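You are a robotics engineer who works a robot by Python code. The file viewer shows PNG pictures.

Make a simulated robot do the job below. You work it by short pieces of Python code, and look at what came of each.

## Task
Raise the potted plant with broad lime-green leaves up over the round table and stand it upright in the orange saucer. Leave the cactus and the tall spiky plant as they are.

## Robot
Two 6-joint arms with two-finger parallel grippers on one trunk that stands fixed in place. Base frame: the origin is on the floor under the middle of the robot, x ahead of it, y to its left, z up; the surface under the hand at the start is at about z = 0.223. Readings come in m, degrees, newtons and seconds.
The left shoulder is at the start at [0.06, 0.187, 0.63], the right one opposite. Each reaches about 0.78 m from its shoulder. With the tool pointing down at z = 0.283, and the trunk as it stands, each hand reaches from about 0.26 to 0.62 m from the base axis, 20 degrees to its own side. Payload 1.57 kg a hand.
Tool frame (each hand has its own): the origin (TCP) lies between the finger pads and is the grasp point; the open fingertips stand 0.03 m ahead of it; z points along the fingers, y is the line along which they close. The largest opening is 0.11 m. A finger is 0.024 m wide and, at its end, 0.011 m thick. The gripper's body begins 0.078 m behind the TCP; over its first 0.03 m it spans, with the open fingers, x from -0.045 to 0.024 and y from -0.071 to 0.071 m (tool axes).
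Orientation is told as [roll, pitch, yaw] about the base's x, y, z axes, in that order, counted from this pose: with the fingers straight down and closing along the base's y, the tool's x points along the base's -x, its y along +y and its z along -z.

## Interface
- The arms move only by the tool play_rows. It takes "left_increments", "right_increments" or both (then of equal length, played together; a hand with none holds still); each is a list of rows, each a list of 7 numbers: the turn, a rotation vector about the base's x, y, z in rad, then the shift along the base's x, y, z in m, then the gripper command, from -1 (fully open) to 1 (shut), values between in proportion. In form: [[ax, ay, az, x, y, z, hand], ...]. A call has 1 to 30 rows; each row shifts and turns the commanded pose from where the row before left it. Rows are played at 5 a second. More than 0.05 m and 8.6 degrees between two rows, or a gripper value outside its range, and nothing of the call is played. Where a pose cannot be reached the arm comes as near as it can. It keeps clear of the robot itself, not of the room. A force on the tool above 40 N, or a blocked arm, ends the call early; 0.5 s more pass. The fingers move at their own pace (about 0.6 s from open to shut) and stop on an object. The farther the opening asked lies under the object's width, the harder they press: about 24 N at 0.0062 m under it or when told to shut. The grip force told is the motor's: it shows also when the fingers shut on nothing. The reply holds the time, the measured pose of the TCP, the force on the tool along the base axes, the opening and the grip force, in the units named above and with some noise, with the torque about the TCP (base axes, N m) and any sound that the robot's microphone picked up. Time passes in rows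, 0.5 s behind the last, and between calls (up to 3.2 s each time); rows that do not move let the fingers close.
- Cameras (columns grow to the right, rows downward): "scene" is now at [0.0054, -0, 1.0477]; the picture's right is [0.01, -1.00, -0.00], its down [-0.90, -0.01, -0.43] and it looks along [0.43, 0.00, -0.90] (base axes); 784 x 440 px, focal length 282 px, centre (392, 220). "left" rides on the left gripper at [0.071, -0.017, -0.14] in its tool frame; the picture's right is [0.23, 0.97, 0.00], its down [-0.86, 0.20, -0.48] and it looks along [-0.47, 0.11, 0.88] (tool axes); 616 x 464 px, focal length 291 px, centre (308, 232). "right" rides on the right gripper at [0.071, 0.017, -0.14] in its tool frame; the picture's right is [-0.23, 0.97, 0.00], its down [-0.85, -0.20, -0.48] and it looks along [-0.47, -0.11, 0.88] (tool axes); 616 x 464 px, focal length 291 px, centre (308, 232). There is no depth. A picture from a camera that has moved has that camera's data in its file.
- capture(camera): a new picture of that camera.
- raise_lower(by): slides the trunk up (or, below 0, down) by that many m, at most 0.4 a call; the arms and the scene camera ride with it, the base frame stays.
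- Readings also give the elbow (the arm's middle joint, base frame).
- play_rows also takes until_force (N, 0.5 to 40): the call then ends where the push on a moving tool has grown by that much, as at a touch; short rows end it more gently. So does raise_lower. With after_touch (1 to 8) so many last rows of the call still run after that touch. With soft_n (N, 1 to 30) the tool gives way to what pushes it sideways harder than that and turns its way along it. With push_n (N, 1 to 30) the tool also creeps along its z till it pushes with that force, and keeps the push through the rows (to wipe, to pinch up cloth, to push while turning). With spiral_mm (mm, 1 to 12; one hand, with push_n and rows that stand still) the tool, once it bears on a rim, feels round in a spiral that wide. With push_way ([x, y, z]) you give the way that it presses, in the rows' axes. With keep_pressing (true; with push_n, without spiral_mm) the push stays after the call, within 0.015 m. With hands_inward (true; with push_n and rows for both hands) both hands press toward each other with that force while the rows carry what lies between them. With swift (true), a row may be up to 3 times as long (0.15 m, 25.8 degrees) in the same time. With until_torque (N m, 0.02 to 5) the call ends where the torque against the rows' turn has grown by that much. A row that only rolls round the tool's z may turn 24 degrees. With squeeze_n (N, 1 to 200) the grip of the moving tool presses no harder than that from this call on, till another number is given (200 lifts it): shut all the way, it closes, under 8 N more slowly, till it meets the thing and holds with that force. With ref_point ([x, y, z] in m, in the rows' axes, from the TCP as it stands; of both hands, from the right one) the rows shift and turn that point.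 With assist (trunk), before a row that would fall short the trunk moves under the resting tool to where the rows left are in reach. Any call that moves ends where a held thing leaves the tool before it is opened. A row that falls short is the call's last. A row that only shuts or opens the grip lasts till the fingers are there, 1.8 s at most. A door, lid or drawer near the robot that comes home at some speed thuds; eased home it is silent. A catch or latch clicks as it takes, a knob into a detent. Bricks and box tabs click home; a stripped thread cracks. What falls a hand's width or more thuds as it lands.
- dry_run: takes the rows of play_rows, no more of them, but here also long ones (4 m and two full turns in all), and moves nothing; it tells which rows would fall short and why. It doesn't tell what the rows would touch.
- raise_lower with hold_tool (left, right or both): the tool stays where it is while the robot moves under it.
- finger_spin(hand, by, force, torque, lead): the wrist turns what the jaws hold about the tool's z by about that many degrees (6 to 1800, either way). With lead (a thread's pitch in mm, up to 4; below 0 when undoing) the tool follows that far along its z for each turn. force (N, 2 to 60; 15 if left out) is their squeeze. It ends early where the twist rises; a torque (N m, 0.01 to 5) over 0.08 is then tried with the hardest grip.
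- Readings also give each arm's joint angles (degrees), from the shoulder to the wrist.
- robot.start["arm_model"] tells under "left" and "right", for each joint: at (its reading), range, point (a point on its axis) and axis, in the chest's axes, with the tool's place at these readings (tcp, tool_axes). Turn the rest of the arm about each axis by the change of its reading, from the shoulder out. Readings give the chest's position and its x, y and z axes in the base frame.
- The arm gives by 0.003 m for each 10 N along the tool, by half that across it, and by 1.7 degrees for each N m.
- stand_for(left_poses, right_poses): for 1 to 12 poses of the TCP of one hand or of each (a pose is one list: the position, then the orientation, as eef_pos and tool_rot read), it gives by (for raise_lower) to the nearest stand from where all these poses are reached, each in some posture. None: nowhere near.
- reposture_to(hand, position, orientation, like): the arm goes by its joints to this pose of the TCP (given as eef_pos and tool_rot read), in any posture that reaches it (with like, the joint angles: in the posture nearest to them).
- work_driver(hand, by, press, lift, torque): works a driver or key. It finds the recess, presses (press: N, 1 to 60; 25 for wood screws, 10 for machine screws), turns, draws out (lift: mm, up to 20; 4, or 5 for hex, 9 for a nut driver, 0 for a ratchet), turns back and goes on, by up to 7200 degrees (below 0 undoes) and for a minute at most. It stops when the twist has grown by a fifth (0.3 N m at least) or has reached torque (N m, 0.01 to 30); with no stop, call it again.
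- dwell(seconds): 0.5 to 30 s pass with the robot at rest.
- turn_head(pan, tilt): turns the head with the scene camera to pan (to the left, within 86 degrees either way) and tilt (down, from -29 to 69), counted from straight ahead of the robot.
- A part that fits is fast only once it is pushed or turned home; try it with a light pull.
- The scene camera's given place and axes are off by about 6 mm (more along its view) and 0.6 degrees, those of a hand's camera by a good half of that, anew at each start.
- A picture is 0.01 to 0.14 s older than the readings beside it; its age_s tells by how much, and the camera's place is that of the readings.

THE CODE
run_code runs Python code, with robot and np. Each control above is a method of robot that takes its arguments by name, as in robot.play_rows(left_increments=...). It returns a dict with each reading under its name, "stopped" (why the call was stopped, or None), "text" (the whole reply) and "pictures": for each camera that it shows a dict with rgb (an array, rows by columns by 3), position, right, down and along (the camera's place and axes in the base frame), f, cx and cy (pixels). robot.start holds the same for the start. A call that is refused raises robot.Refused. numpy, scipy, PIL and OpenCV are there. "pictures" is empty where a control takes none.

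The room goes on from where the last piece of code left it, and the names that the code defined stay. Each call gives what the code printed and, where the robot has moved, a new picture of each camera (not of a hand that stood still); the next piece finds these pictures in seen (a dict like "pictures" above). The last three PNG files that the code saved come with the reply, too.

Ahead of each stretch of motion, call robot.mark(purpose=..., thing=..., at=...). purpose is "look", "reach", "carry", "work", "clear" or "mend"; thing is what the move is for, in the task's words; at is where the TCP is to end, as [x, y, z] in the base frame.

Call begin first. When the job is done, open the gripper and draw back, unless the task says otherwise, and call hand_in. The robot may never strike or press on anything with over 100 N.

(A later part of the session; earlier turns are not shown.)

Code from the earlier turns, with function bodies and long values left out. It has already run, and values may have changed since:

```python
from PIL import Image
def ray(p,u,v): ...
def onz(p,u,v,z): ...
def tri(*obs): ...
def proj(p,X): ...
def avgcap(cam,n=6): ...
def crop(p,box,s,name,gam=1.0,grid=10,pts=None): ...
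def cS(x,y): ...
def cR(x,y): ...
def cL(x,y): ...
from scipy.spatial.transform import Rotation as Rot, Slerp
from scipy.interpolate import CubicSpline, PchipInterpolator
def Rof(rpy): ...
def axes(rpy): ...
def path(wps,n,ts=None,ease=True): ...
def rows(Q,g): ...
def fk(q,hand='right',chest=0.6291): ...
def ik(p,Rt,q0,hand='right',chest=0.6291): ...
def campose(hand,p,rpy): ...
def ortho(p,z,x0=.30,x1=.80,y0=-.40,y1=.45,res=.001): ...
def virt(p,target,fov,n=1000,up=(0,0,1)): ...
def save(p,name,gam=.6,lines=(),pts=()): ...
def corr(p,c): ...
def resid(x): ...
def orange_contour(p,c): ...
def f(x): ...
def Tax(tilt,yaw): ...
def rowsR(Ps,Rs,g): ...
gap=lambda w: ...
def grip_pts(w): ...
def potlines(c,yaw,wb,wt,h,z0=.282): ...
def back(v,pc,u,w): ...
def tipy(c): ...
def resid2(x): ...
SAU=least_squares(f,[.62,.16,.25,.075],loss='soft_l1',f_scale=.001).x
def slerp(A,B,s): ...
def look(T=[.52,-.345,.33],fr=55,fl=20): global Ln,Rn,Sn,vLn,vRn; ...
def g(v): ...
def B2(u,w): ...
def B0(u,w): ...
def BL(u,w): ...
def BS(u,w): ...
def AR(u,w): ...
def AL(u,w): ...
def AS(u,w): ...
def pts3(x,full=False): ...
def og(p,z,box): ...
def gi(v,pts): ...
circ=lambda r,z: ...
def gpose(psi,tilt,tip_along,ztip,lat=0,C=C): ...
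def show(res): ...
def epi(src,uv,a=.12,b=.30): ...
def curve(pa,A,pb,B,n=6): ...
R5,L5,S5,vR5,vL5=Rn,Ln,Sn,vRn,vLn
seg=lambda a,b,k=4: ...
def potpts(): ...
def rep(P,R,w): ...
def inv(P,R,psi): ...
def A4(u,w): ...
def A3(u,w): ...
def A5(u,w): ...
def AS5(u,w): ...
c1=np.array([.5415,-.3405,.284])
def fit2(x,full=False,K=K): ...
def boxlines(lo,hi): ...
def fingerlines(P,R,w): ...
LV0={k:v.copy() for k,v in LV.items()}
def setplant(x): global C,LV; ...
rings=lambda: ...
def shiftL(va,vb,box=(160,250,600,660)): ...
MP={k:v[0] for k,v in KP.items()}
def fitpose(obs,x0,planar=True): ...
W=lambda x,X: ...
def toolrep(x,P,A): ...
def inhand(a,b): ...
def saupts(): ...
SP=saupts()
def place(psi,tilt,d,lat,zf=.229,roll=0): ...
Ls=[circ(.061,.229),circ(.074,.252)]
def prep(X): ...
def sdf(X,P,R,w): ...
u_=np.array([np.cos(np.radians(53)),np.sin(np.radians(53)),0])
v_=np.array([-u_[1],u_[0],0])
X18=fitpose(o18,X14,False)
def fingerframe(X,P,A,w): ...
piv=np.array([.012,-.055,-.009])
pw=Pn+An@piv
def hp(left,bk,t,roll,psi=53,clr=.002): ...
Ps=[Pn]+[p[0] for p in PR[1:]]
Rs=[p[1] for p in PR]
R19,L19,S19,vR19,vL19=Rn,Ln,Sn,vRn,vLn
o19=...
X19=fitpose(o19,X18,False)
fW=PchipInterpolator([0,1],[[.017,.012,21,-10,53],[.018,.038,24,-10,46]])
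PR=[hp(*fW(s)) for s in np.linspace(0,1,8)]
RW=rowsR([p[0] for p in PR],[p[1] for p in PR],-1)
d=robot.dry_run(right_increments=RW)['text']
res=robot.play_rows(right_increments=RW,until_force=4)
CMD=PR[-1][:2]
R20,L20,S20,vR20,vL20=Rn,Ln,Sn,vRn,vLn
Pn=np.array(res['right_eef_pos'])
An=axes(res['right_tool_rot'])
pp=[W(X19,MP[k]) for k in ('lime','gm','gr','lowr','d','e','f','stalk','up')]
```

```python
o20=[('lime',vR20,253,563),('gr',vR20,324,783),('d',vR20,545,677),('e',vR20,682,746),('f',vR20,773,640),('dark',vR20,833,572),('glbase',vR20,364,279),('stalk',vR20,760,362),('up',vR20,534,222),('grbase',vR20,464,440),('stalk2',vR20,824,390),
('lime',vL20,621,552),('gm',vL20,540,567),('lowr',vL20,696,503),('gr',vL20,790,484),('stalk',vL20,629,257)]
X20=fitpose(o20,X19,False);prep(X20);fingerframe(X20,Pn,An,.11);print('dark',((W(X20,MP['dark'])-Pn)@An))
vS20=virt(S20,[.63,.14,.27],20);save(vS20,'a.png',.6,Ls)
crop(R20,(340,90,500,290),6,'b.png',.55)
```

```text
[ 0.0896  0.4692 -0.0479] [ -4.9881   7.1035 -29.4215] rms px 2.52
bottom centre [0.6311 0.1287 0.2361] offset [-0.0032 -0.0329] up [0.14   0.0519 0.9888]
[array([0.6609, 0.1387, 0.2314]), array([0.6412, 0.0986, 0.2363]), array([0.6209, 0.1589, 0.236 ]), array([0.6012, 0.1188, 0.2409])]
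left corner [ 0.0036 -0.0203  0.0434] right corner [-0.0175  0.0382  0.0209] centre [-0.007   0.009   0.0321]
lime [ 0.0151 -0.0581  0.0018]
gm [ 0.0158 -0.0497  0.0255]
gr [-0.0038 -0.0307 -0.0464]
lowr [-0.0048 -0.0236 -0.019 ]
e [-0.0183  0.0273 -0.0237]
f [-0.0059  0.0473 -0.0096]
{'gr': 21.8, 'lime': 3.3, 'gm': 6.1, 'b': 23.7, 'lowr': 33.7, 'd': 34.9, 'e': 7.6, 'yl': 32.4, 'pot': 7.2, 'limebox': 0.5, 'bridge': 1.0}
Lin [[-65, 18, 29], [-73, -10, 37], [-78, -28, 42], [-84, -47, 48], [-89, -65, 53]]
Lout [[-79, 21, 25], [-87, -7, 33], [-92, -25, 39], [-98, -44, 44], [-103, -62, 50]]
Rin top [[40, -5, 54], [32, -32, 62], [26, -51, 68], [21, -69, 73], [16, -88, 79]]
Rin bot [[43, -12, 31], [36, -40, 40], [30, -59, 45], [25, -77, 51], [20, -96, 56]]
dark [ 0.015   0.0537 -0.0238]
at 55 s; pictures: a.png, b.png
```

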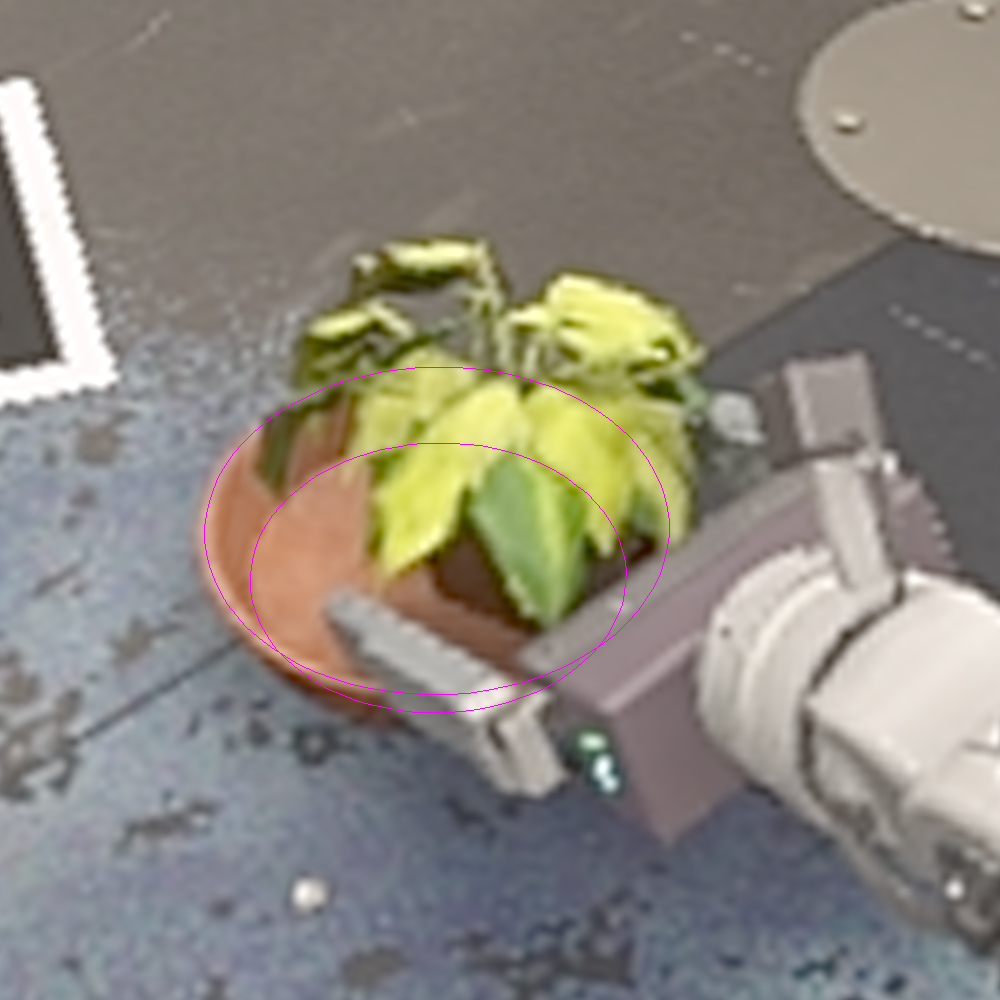

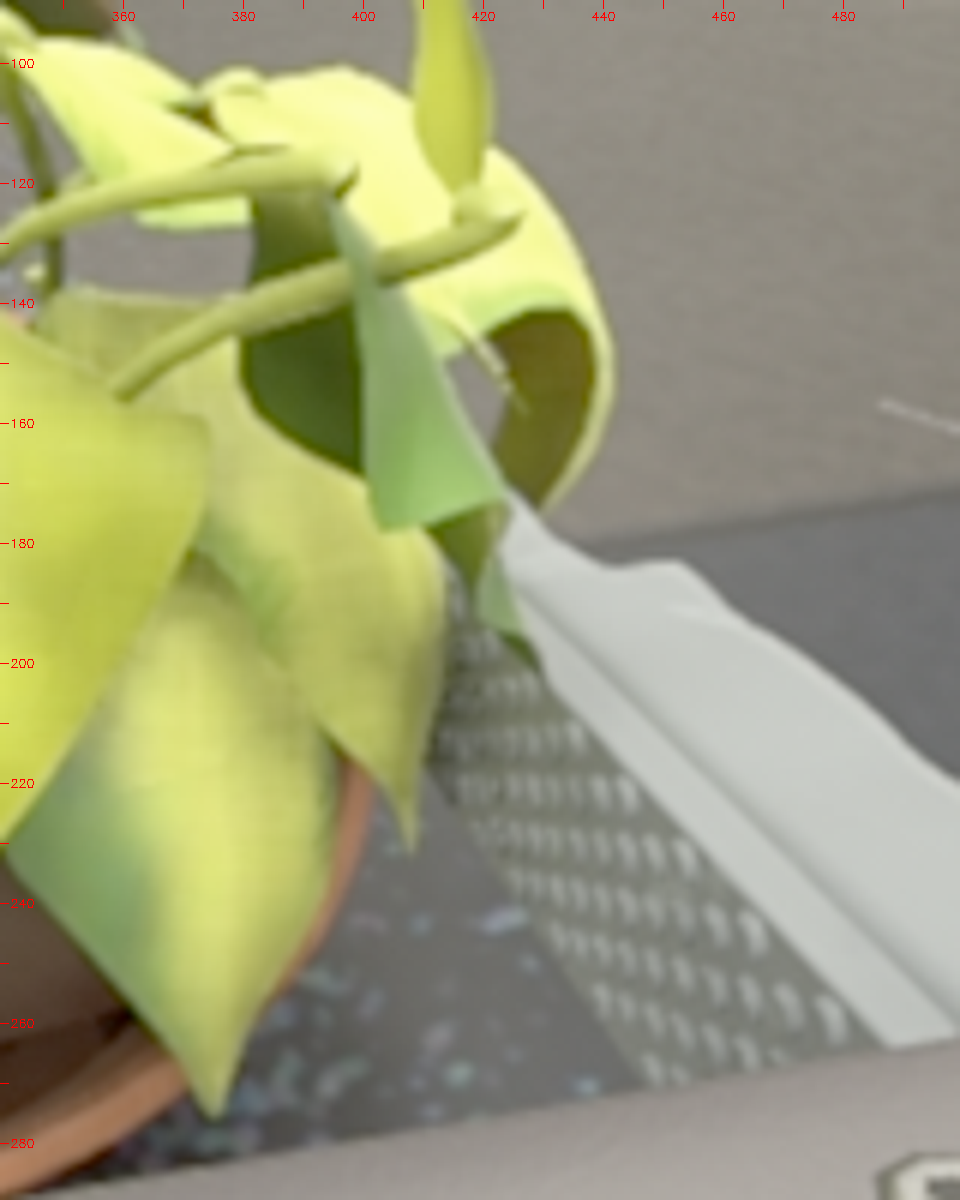

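```python
def sdf1(X,P,R,w,sg):
    Y=(X-P)@R;Y[:,1]*=sg;o=[]
    for lo,hi in (([-.012,w/2,-.006],[.012,w/2+.011,.03]),([-.012,w/2,-.078],[.012,w/2+.018,-.005])):
        d=np.maximum(np.array(lo)-Y,Y-np.array(hi));o.append(np.linalg.norm(np.maximum(d,0),axis=1)+np.minimum(d.max(1),0))
    return np.min(o)
for bk in np.arange(.038,.11,.006):
    out=None
    for roll in np.arange(-12,10.1,.5):
        R=Tax(24,46)@Rot.from_euler('z',roll,degrees=True).as_matrix();dv=.018*v_-bk*u_
        dz=next(z for z in np.arange(.04,-.02,-.0005) if sdf1(SP,pw+dv+[0,0,z-.0005]-R@piv,R,.11,-1)<.002 or (pw+[0,0,z]+R@([-.012,-.06,.03]-piv))[2]<.24)
        P=pw+dv+[0,0,dz]-R@piv
        if sdf1(SP,P,R,.11,1)<.0025 or (P+R@[-.012,.06,.03])[2]<.24: break
        out=(roll,round(dz,4),(P+R@[-.012,-.066,.03])[2].round(4),(P+R@[-.012,.055,.03])[2].round(4))
    print(round(bk,3),*out)
```

```text
0.038 -4.5 0.013 0.2472 0.2558
0.044 -3.5 0.015 0.2493 0.2561
0.05 -0.5 0.0175 0.2523 0.2533
0.056 7.5 0.019 0.2554 0.241
0.062 8.0 0.02 0.2565 0.2411
0.068 8.5 0.0205 0.2571 0.2408
0.074 6.5 0.0175 0.2537 0.2411
0.08 1.5 0.0085 0.2437 0.2408
0.086 -0.5 0.005 0.2398 0.2408
0.092 -0.5 0.005 0.2398 0.2408
0.098 -0.5 0.005 0.2398 0.2408
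0.104 -0.5 0.005 0.2398 0.2408
0.11 -0.5 0.005 0.2398 0.2408
at 55 s; pictures: none, as the robot has not moved
```

```python
def hq(left,bk,dz,t,roll,psi):
    R=Tax(t,psi)@Rot.from_euler('z',roll,degrees=True).as_matrix();return pw+left*v_-bk*u_+[0,0,dz]-R@piv,R
fW=PchipInterpolator([0,.2,.45,.7,1],[[.018,.038,.0125,24,-10,46],[.018,.042,.0145,24,-5,46],[.018,.05,.018,24,-1.5,46],[.018,.06,.0205,24,2,46],[.018,.072,.0208,24,3,46]])
PR=[hq(*fW(s)) for s in np.linspace(0,1,11)];print([round(1000*float(sdf(SP.copy(),*p,.11)),1) for p in PR],PR[0][0]-CMD[0])
RW=rowsR([p[0] for p in PR],[p[1] for p in PR],-1);d=robot.dry_run(right_increments=RW)['text'];print(d)
robot.mark(purpose='clear',thing='potted plant with broad lime-green leaves',at=[float(x) for x in PR[-1][0]])
res=robot.play_rows(right_increments=RW,until_force=4);show(res);CMD=PR[-1][:2]
look([.62,.145,.27],65,42);R21,L21,S21,vR21,vL21=Rn,Ln,Sn,vRn,vLn
Pn=np.array(res['right_eef_pos']);An=axes(res['right_tool_rot'])
pp=[W(X20,MP[k]) for k in ('lime','gm','gr','lowr','d','e','f','stalk','up')]
save(vR21,'a.png',.7,Ls,pp);save(vL21,'b.png',.7,Ls,pp[:4])
```

```text
[2.1, 2.1, 2.3, 2.4, 2.6, 2.5, 2.2, 2.3, 2.4, 2.2, 3.2] [0. 0. 0.]
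every row is in reach
None
time: 57.1
right_eef_pos: [0.5829, 0.0911, 0.2761]
right_tool_rot: [-5.3, 66.0, -140.4]
right_wrist_force: [-0.4, 0.8, 0.5]
right_ft_torque: [0.0, 0.0, -0.04]
right_finger_gap: 0.1098
right_grasp_force: 0.1
right_joint angles: [-17.9, 59.5, 0.0, 99.2, 145.3, 47.8, 15.4]
chest position: [0.0006, 0.0008, 0.4798]
at 57 s; pictures: scene, right, a.png, b.png
```

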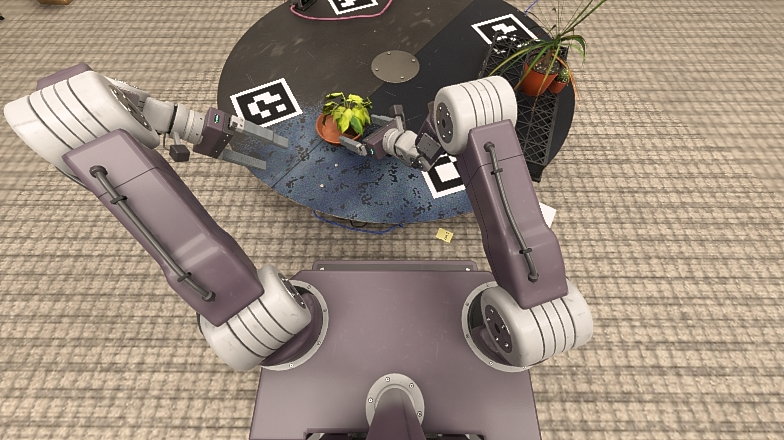

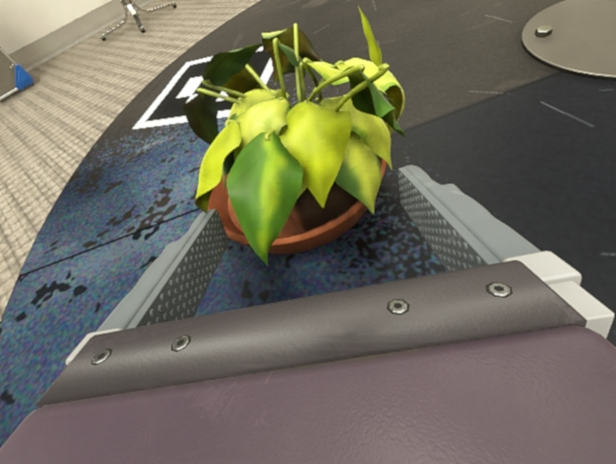

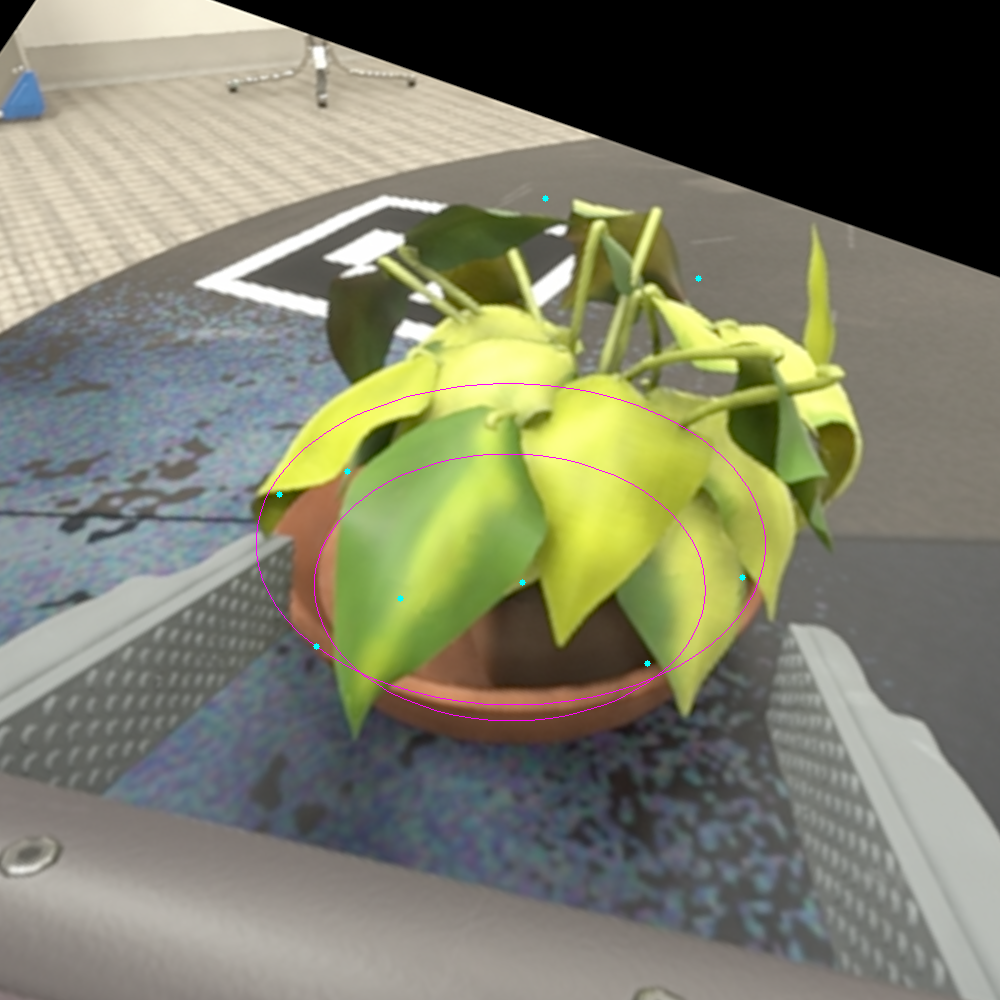

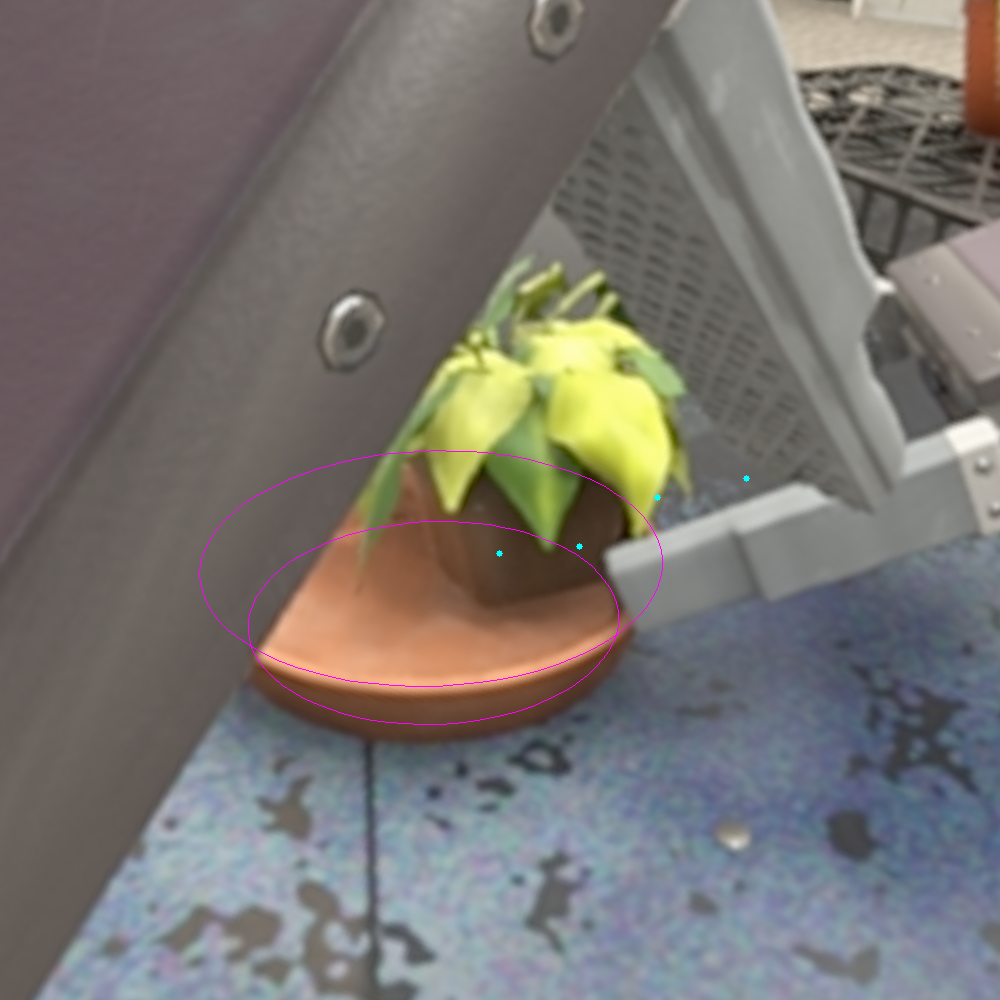

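```python
o21=[('lime',vR21,270,537),('gr',vR21,356,742),('d',vR21,562,648),('e',vR21,685,719),('f',vR21,772,623),('dark',vR21,833,553),('glbase',vR21,381,262),('stalk',vR21,776,354),('up',vR21,568,222),('grbase',vR21,494,420),('stalk2',vR21,836,375),
('lime',vL21,638,541),('gm',vL21,549,553),('lowr',vL21,689,500),('gl',vL21,357,595),('stalk',vL21,600,275),('up',vL21,534,257)]
X21=fitpose(o21,X20,False);prep(X21);fingerframe(X21,Pn,An,.11)
for k in MP:
    X=W(X21,MP[k]);d=X-np.r_[SAU[:2],0];print(k,X.round(4),'r',np.linalg.norm(d[:2]).round(3),'along/lat',(d@u_).round(3),(d@v_).round(3))
```

```text
[ 0.0848  0.4649 -0.0495] [  0.4397   8.2987 -22.0381] rms px 3.05
bottom centre [0.6263 0.1244 0.2345] offset [-0.0079 -0.0372] up [ 0.1393 -0.0349  0.9896]
[array([0.6547, 0.1384, 0.231 ]), array([0.64  , 0.0959, 0.2316]), array([0.6126, 0.153 , 0.2375]), array([0.598 , 0.1105, 0.238 ])]
left corner [ 0.0136 -0.0226  0.066 ] right corner [0.0023 0.0418 0.0507] centre [0.0079 0.0096 0.0584]
lime [ 0.0136 -0.0552  0.0175]
gm [ 0.0177 -0.0507  0.0418]
gr [-0.0026 -0.0178 -0.0247]
lowr [-0.0002 -0.0148  0.0034]
e [-0.0032  0.0379  0.0068]
f [0.0139 0.0528 0.0222]
{'gr': 30.4, 'lime': 1.8, 'gm': 13.9, 'b': 25.6, 'lowr': 38.1, 'd': 32.7, 'e': 2.8, 'yl': 44.6, 'pot': 15.4, 'limebox': 1.9, 'bridge': 1.6}
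Lin [[-71, 4, 33], [-83, -22, 43], [-91, -39, 49], [-99, -56, 56], [-107, -73, 63]]
Lout [[-84, 10, 32], [-96, -16, 42], [-105, -33, 48], [-113, -50, 55], [-121, -67, 62]]
Rin top [[30, -40, 42], [18, -66, 52], [10, -83, 59], [2, -100, 66], [-7, -117, 72]]
Rin bot [[28, -48, 20], [16, -74, 30], [8, -91, 36], [0, -108, 43], [-8, -125, 50]]
lime [0.5598 0.1454 0.2835] r 0.076 along/lat -0.058 0.05
gr [0.5538 0.0871 0.2844] r 0.11 along/lat -0.108 0.019
gm [0.5798 0.1591 0.2772] r 0.055 along/lat -0.035 0.042
gl [0.6177 0.2039 0.2613] r 0.045 along/lat 0.024 0.039
glbase [0.6063 0.1734 0.3274] r 0.03 along/lat -0.007 0.029
stalk [0.6223 0.0734 0.3422] r 0.089 along/lat -0.078 -0.044
stalk2 [0.6234 0.0642 0.3423] r 0.098 along/lat -0.084 -0.05
d [0.5948 0.0852 0.2841] r 0.086 along/lat -0.085 -0.014
e [0.6127 0.0676 0.269 ] r 0.096 along/lat -0.088 -0.039
f [0.6384 0.0715 0.2778] r 0.09 along/lat -0.07 -0.058
dark [0.6381 0.0639 0.3028] r 0.098 along/lat -0.076 -0.062
grbase [0.5952 0.1088 0.3212] r 0.066 along/lat -0.066 -0.001
long [0.6897 0.2087 0.278 ] r 0.073 along/lat 0.071 -0.016
leaf2 [0.6477 0.2023 0.2583] r 0.043 along/lat 0.041 0.014
lowl [0.6362 0.1849 0.2709] r 0.023 along/lat 0.02 0.012
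up [0.6221 0.1231 0.3466] r 0.04 along/lat -0.038 -0.013
lowr [0.5747 0.1038 0.2751] r 0.083 along/lat -0.082 0.013
at 57 s; pictures: none, as the robot has not moved
```

```python
RP=Tax(24,46)
tipR=np.array([0,.055,.03])
Pend=np.array([.607,.050,.268])-RP@tipR
wp=[CMD[0],hq(.018,.078,.016,24,1,46)[0],hq(.019,.085,.006,24,0,46)[0],hq(.02,.100,.007,24,0,46)[0],Pend]
print(np.array(wp))
s=np.linspace(0,1,13);Ps=PchipInterpolator([0,.2,.45,.7,1],wp)(s);Rs=slerp(CMD[1],RP,s/.45)
LVw={k:np.array([W(X21,p) for p in v]) for k,v in LV0.items()}
for P,R in zip(Ps,Rs): print(round(1000*float(sdf(SP.copy(),P,R,.11)),1),{k:round(float(1000*sdf(X.copy(),P,R,.11))) for k,X in LVw.items() if k in('gr','e','d','lime')})
RW=rowsR(Ps,Rs,-1);d=robot.dry_run(right_increments=RW)['text'];print(d)
if min(sdf(SP.copy(),P,R,.11) for P,R in zip(Ps,Rs))>.0025 and 'every row' in d:
    robot.mark(purpose='clear',thing='potted plant with broad lime-green leaves',at=[float(x) for x in Pend])
    res=robot.play_rows(right_increments=RW,until_force=4);show(res);CMD=(Ps[-1],Rs[-1])
    look([.62,.145,.27],60,42);R22,L22,S22,vR22,vL22=Rn,Ln,Sn,vRn,vLn
    Pn=np.array(res['right_eef_pos']);An=axes(res['right_tool_rot'])
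    save(vR22,'a.png',.7,Ls);save(vL22,'b.png',.7,Ls)
```

```text
[[0.5833 0.0899 0.2762]
 [0.5805 0.0853 0.2732]
 [0.576  0.0805 0.264 ]
 [0.5661 0.0691 0.265 ]
 [0.5484 0.0685 0.2802]]
3.2 {'gr': 29, 'lime': 2, 'd': 34, 'e': 4}
3.5 {'gr': 29, 'lime': 4, 'd': 35, 'e': 5}
3.0 {'gr': 29, 'lime': 7, 'd': 36, 'e': 7}
3.5 {'gr': 30, 'lime': 10, 'd': 38, 'e': 9}
3.6 {'gr': 32, 'lime': 15, 'd': 40, 'e': 12}
4.3 {'gr': 34, 'lime': 19, 'd': 42, 'e': 15}
7.0 {'gr': 34, 'lime': 21, 'd': 43, 'e': 17}
11.3 {'gr': 33, 'lime': 24, 'd': 46, 'e': 20}
15.9 {'gr': 33, 'lime': 26, 'd': 47, 'e': 22}
20.1 {'gr': 36, 'lime': 28, 'd': 46, 'e': 19}
25.3 {'gr': 39, 'lime': 28, 'd': 42, 'e': 16}
31.7 {'gr': 41, 'lime': 30, 'd': 38, 'e': 15}
38.9 {'gr': 44, 'lime': 32, 'd': 33, 'e': 16}
every row is in reach
None
time: 60.2
right_eef_pos: [0.5482, 0.0695, 0.2789]
right_tool_rot: [0.5, 66.2, -134.0]
right_wrist_force: [-0.2, -0.3, -0.9]
right_ft_torque: [-0.05, -0.04, -0.01]
right_finger_gap: 0.1098
right_grasp_force: 0.1
right_joint angles: [-16.3, 55.5, 0.0, 110.9, 146.9, 54.6, 7.9]
chest position: [0.0006, 0.0008, 0.4798]
at 60 s; pictures: scene, right, a.png, b.png
```

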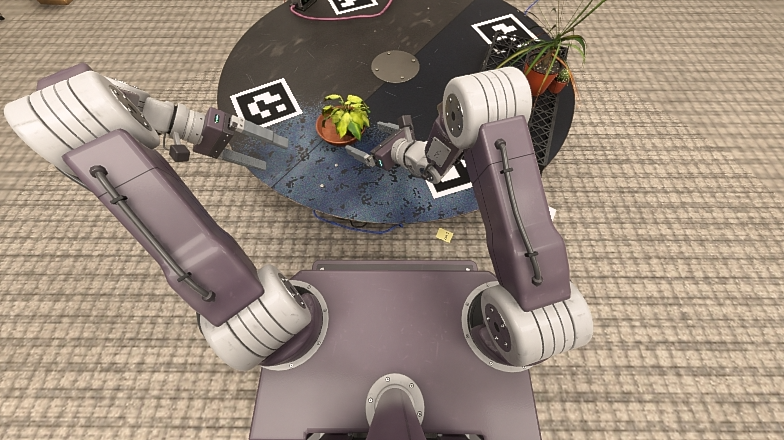

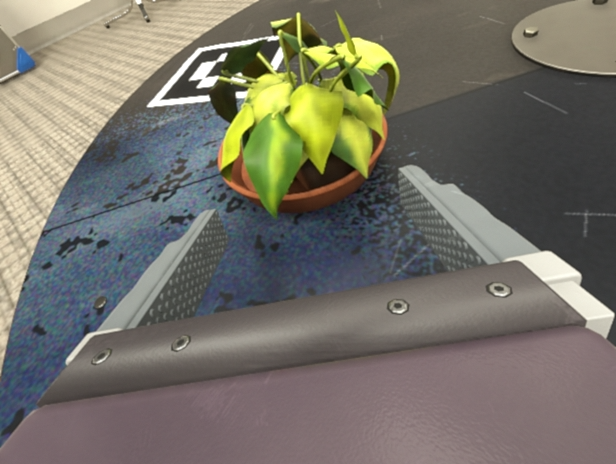

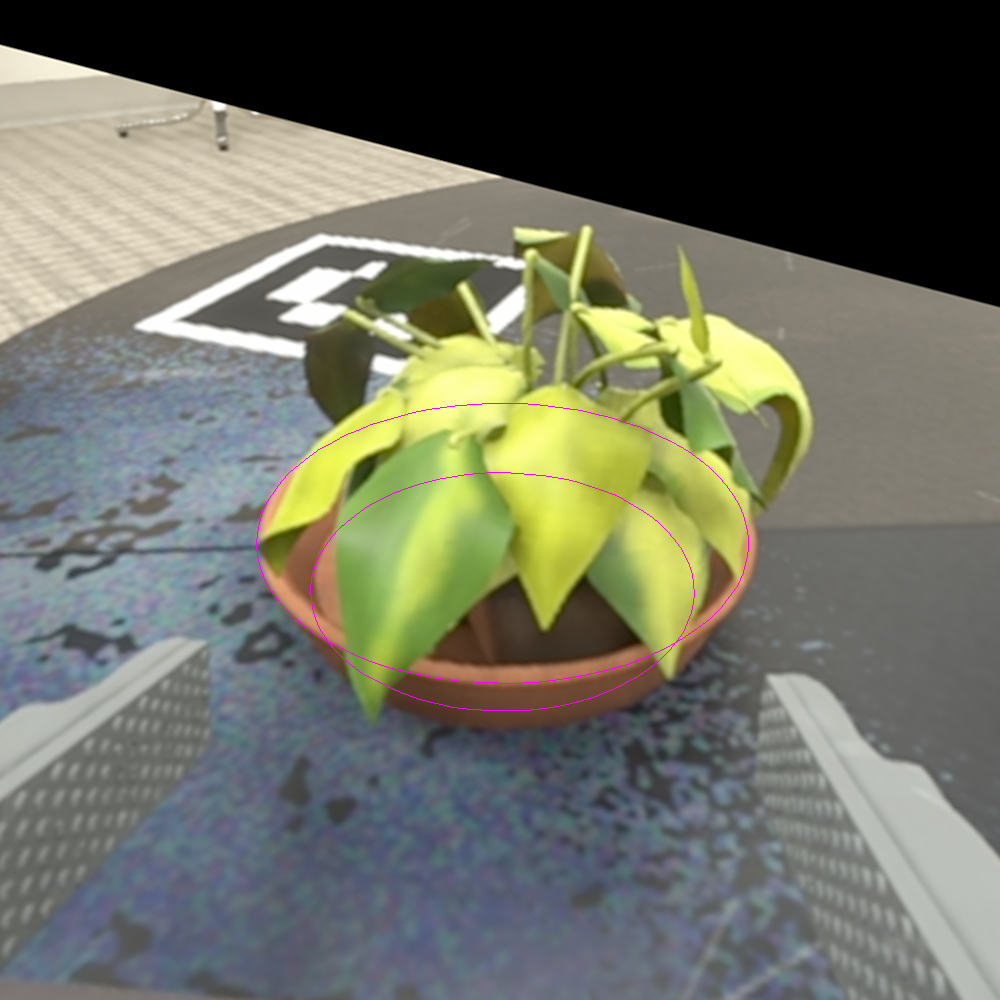

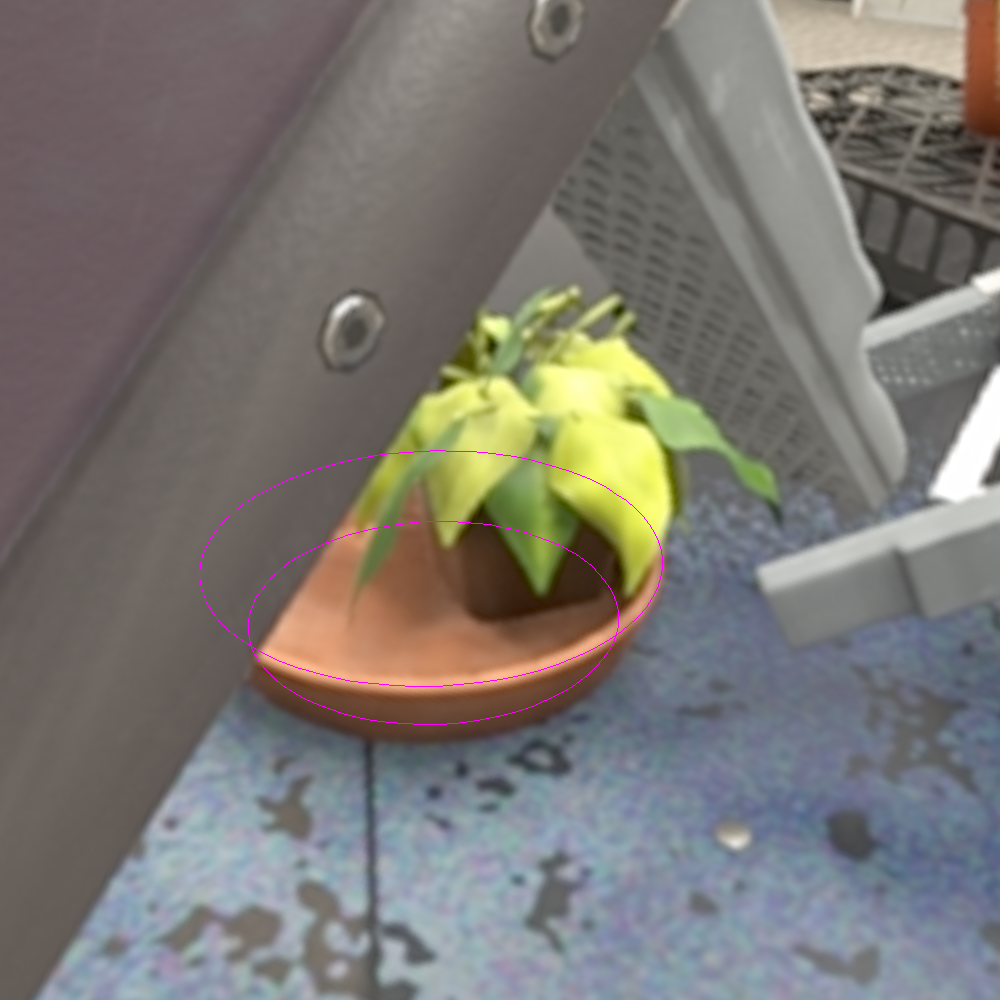

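```python
o22=[('lime',vR22,281,578),('gr',vR22,373,725),('d',vR22,545,633),('e',vR22,670,684),('f',vR22,739,587),('dark',vR22,768,511),('glbase',vR22,347,315),('stalk',vR22,668,349),('up',vR22,494,262),('grbase',vR22,458,439),('stalk2',vR22,714,367),
('lime',vL22,631,597),('gm',vL22,542,600),('gl',vL22,350,618),('gr',vL22,780,527),('stalk',vL22,617,298),('up',vL22,553,286)]
X22=fitpose(o22,X21,False);prep(X22)
for k in ('e','d','f','gl','leaf2','lowl','long'): print(k,W(X22,MP[k]))
off=SAU[:2]-c1[:2]-X22[:2];dirp=np.r_[off/np.linalg.norm(off),0];print(np.linalg.norm(off),dirp)
for m in (0,.015,.02,.025,.03,.035):
    print(m,[round(float(np.linalg.norm((W(X22,MP[k])+m*dirp)[:2]-SAU[:2])),4) for k in ('gl','leaf2')])
```

```text
[ 0.087   0.4663 -0.0539] [ -1.0244   0.1284 -25.1354] rms px 2.92
bottom centre [0.6285 0.1258 0.2301] offset [-0.0058 -0.0358] up [0.006  0.0168 0.9998]
[array([0.6578, 0.1382, 0.2297]), array([0.6409, 0.0965, 0.2305]), array([0.6161, 0.1551, 0.2297]), array([0.5992, 0.1135, 0.2305])]
left corner [ 0.0212 -0.0146  0.1078] right corner [0.0137 0.0485 0.0894] centre [0.0174 0.0169 0.0986]
lime [ 0.0173 -0.0519  0.0644]
gm [ 0.023  -0.0452  0.0879]
gr [ 0.0008 -0.018   0.0195]
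lowr [ 0.0049 -0.0123  0.0469]
e [0.0049 0.0405 0.045 ]
f [0.0236 0.0558 0.0579]
{'gr': 30.2, 'lime': 27.5, 'gm': 50.4, 'b': 52.4, 'lowr': 50.5, 'd': 36.6, 'e': 19.5, 'yl': 88.1, 'pot': 47.9, 'limebox': 21.3, 'bridge': 23.1}
e [0.6074 0.0719 0.2653]
d [0.5886 0.0912 0.277 ]
f [0.6318 0.075  0.2773]
gl [0.6208 0.207  0.2513]
leaf2 [0.6508 0.2039 0.2524]
lowl [0.6368 0.1878 0.2642]
long [0.6902 0.2093 0.2773]
0.03628570701839304 [0.1589 0.9873 0.    ]
0 [0.0473, 0.0453]
0.015 [0.0612, 0.0601]
0.02 [0.0659, 0.065]
0.025 [0.0707, 0.07]
0.03 [0.0755, 0.0749]
0.035 [0.0803, 0.0799]
at 60 s; pictures: none, as the robot has not moved
```

```python
Ps=CMD[0]+PchipInterpolator([0,.4,1],[[0,0,0],[.002,.016,.002],[.005,.036,.002]])(np.linspace(0,1,10))
robot.mark(purpose='mend',thing='potted plant with broad lime-green leaves',at=[float(x) for x in Ps[-1]])
res=robot.play_rows(right_increments=rowsR(Ps,[RP]*10,-1),until_force=4);show(res);CMD=(Ps[-1],RP)
look([.62,.145,.27],60,42);R23,L23,S23,vR23,vL23=Rn,Ln,Sn,vRn,vLn
Pn=np.array(res['right_eef_pos']);An=axes(res['right_tool_rot'])
pp=[W(X22,MP[k])+.02*dirp for k in ('lime','gm','gr','gl','d','e','f','stalk','up')]
save(vR23,'a.png',.7,Ls,pp);save(vL23,'b.png',.7,Ls,pp[:4])
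```

```text
None
time: 62.4
right_eef_pos: [0.5552, 0.1042, 0.2812]
right_tool_rot: [0.6, 66.2, -134.0]
right_wrist_force: [-0.9, -0.4, 1.5]
right_ft_torque: [-0.02, -0.01, -0.04]
right_finger_gap: 0.1098
right_grasp_force: 0.1
right_joint angles: [-21.4, 56.4, 0.0, 106.5, 151.3, 51.0, 8.6]
chest position: [0.0005, 0.0008, 0.4798]
at 62 s; pictures: scene, right, a.png, b.png
```

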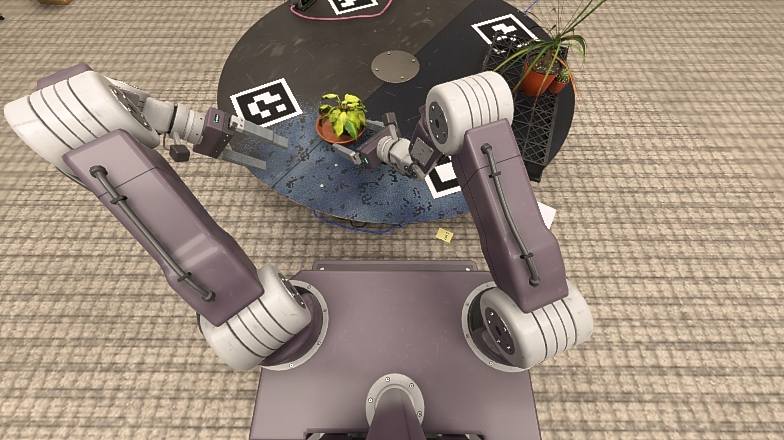

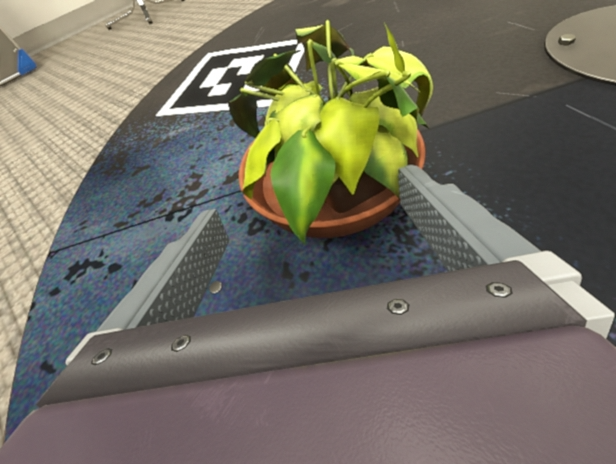

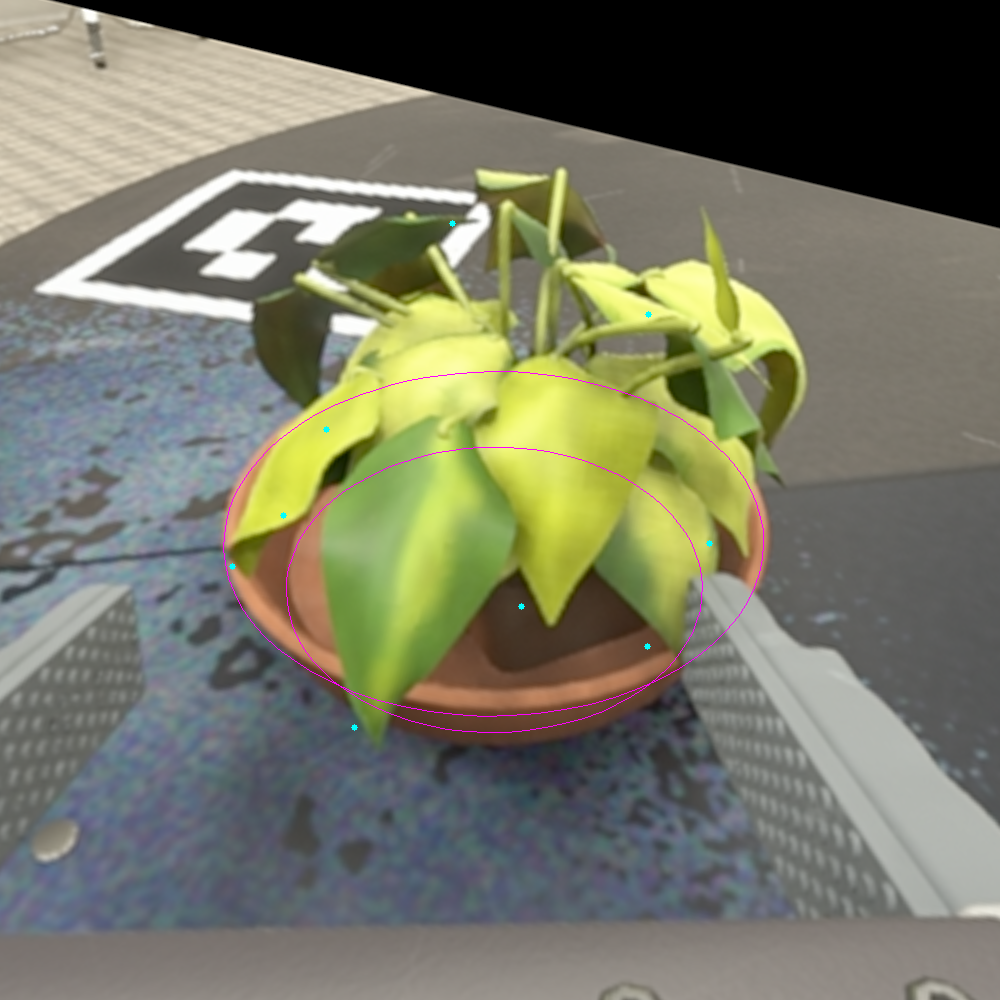

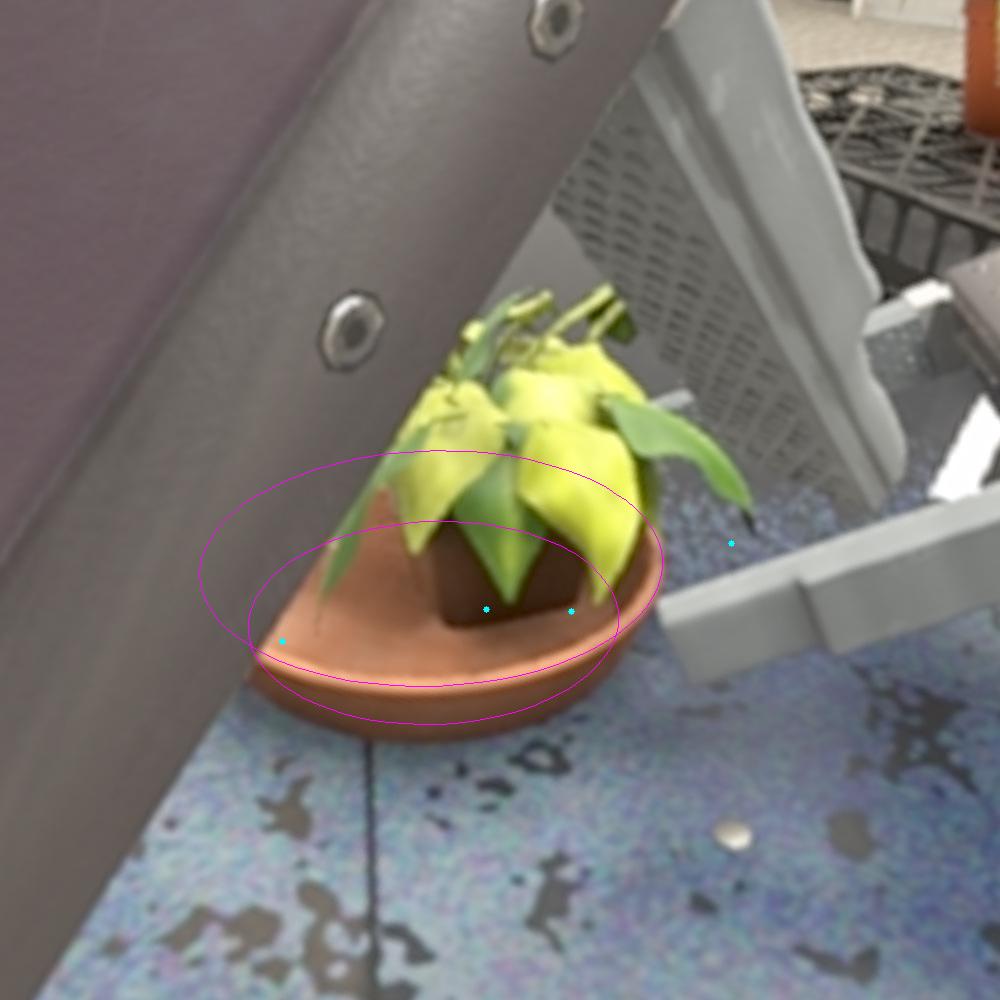

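```python
o23=[('lime',vR23,247,578),('gr',vR23,378,748),('d',vR23,551,627),('f',vR23,746,561),('dark',vR23,785,486),('glbase',vR23,299,279),('stalk',vR23,692,327),('up',vR23,480,221),('grbase',vR23,447,429),('stalk2',vR23,745,345),
('lime',vL23,597,606),('gm',vL23,510,610),('gl',vL23,315,628),('gr',vL23,755,537),('stalk',vL23,607,290)]
X23=fitpose(o23,X22,False);prep(X23)
off=SAU[:2]-c1[:2]-X23[:2];dirp=np.r_[off/np.linalg.norm(off),0];print(np.linalg.norm(off),dirp)
for m in (0,.008,.01,.012,.015):
    print(m,[round(float(np.linalg.norm((W(X23,MP[k])+m*dirp)[:2]-SAU[:2])),4) for k in ('gl','leaf2')],round(1000*float(sdf(SP.copy(),Pn+m*dirp,An,.11)),1))
```

```text
[ 0.089   0.4783 -0.0525] [ -0.4552   0.6036 -24.9687] rms px 2.35
bottom centre [0.6305 0.1378 0.2315] offset [-0.0037 -0.0239] up [0.0119 0.0054 0.9999]
[array([0.6598, 0.1502, 0.231 ]), array([0.643 , 0.1085, 0.2315]), array([0.6181, 0.1671, 0.2315]), array([0.6012, 0.1253, 0.2319])]
left corner [ 0.0132 -0.0022  0.0913] right corner [0.0038 0.0611 0.0706] centre [0.0085 0.0295 0.0809]
lime [ 0.009 -0.039  0.046]
gm [ 0.0147 -0.0325  0.0696]
gr [-0.0081 -0.0049  0.0016]
lowr [-0.0039  0.0006  0.029 ]
e [-0.0045  0.0534  0.0276]
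f [0.0141 0.0688 0.0405]
{'gr': 41.8, 'lime': 19.7, 'gm': 41.5, 'b': 48.1, 'lowr': 39.4, 'd': 20.0, 'e': -0.2, 'yl': 73.2, 'pot': 27.7, 'limebox': 22.2, 'bridge': 22.6}
0.02415189743801876 [0.1545 0.988  0.    ]
0 [0.0582, 0.0571] 9.8
0.008 [0.0658, 0.0649] 5.1
0.01 [0.0677, 0.0669] 4.9
0.012 [0.0696, 0.0689] 4.9
0.015 [0.0724, 0.0719] 4.9
at 62 s; pictures: none, as the robot has not moved
```

```python
P1=CMD[0]+.0105*dirp
robot.mark(purpose='mend',thing='potted plant with broad lime-green leaves',at=[float(x) for x in P1])
res=robot.play_rows(right_increments=rowsR(np.linspace(CMD[0],P1,4),[RP]*4,-1),until_force=4);show(res)
PE=np.array([.495,.025,.35]);s=np.linspace(0,1,11);s=.3*s+.7*(3*s**2-2*s**3)
Ps=PchipInterpolator([0,.25,1],[P1,P1+[-.018,-.026,.006],PE])(s)
RW=rowsR(Ps,[RP]*11,-1);d=robot.dry_run(right_increments=RW)['text'];print(d)
if res['stopped'] is None and 'every row' in d:
    robot.mark(purpose='clear',thing='potted plant with broad lime-green leaves',at=[float(x) for x in PE])
    res=robot.play_rows(right_increments=RW);show(res);CMD=(PE,RP)
look([.63,.155,.27],42,42);R24,L24,S24,vR24,vL24=Rn,Ln,Sn,vRn,vLn
Pn=np.array(res['right_eef_pos']);An=axes(res['right_tool_rot'])
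pp=[W(X23,MP[k])+.01*dirp for k in ('lime','gm','gr','gl','d','e','f','stalk','up')]
save(vR24,'a.png',.7,Ls,pp);save(vL24,'b.png',.7,Ls,pp[:4])
Tt=[.70,-.42,.36]
Image.fromarray(np.vstack([np.hstack([g(virt(S5,Tt,24,500)),g(virt(S24,Tt,24,500))]),np.hstack([g(virt(L5,Tt,28,500)),g(virt(L24,Tt,28,500))])])).save('c.png')
```

```text
None
time: 63.4
right_eef_pos: [0.5553, 0.1149, 0.2809]
right_tool_rot: [0.7, 66.2, -134.0]
right_wrist_force: [0.1, -0.3, -0.2]
right_ft_torque: [-0.03, -0.09, -0.02]
right_finger_gap: 0.1098
right_grasp_force: 0.0
right_joint angles: [-23.0, 57.0, 0.0, 104.7, 152.8, 49.8, 8.7]
chest position: [0.0005, 0.0008, 0.4798]
every row is in reach
None
time: 65.7
right_eef_pos: [0.4953, 0.0247, 0.3491]
right_tool_rot: [0.4, 66.2, -134.2]
right_wrist_force: [0.2, 0.4, 0.0]
right_ft_torque: [0.01, 0.02, -0.03]
right_finger_gap: 0.1098
right_grasp_force: 0.1
right_joint angles: [-10.7, 37.5, 0.0, 130.8, 141.5, 56.9, 7.7]
chest position: [0.0005, 0.0007, 0.4798]
at 66 s; pictures: scene, right, a.png, b.png, c.png
```

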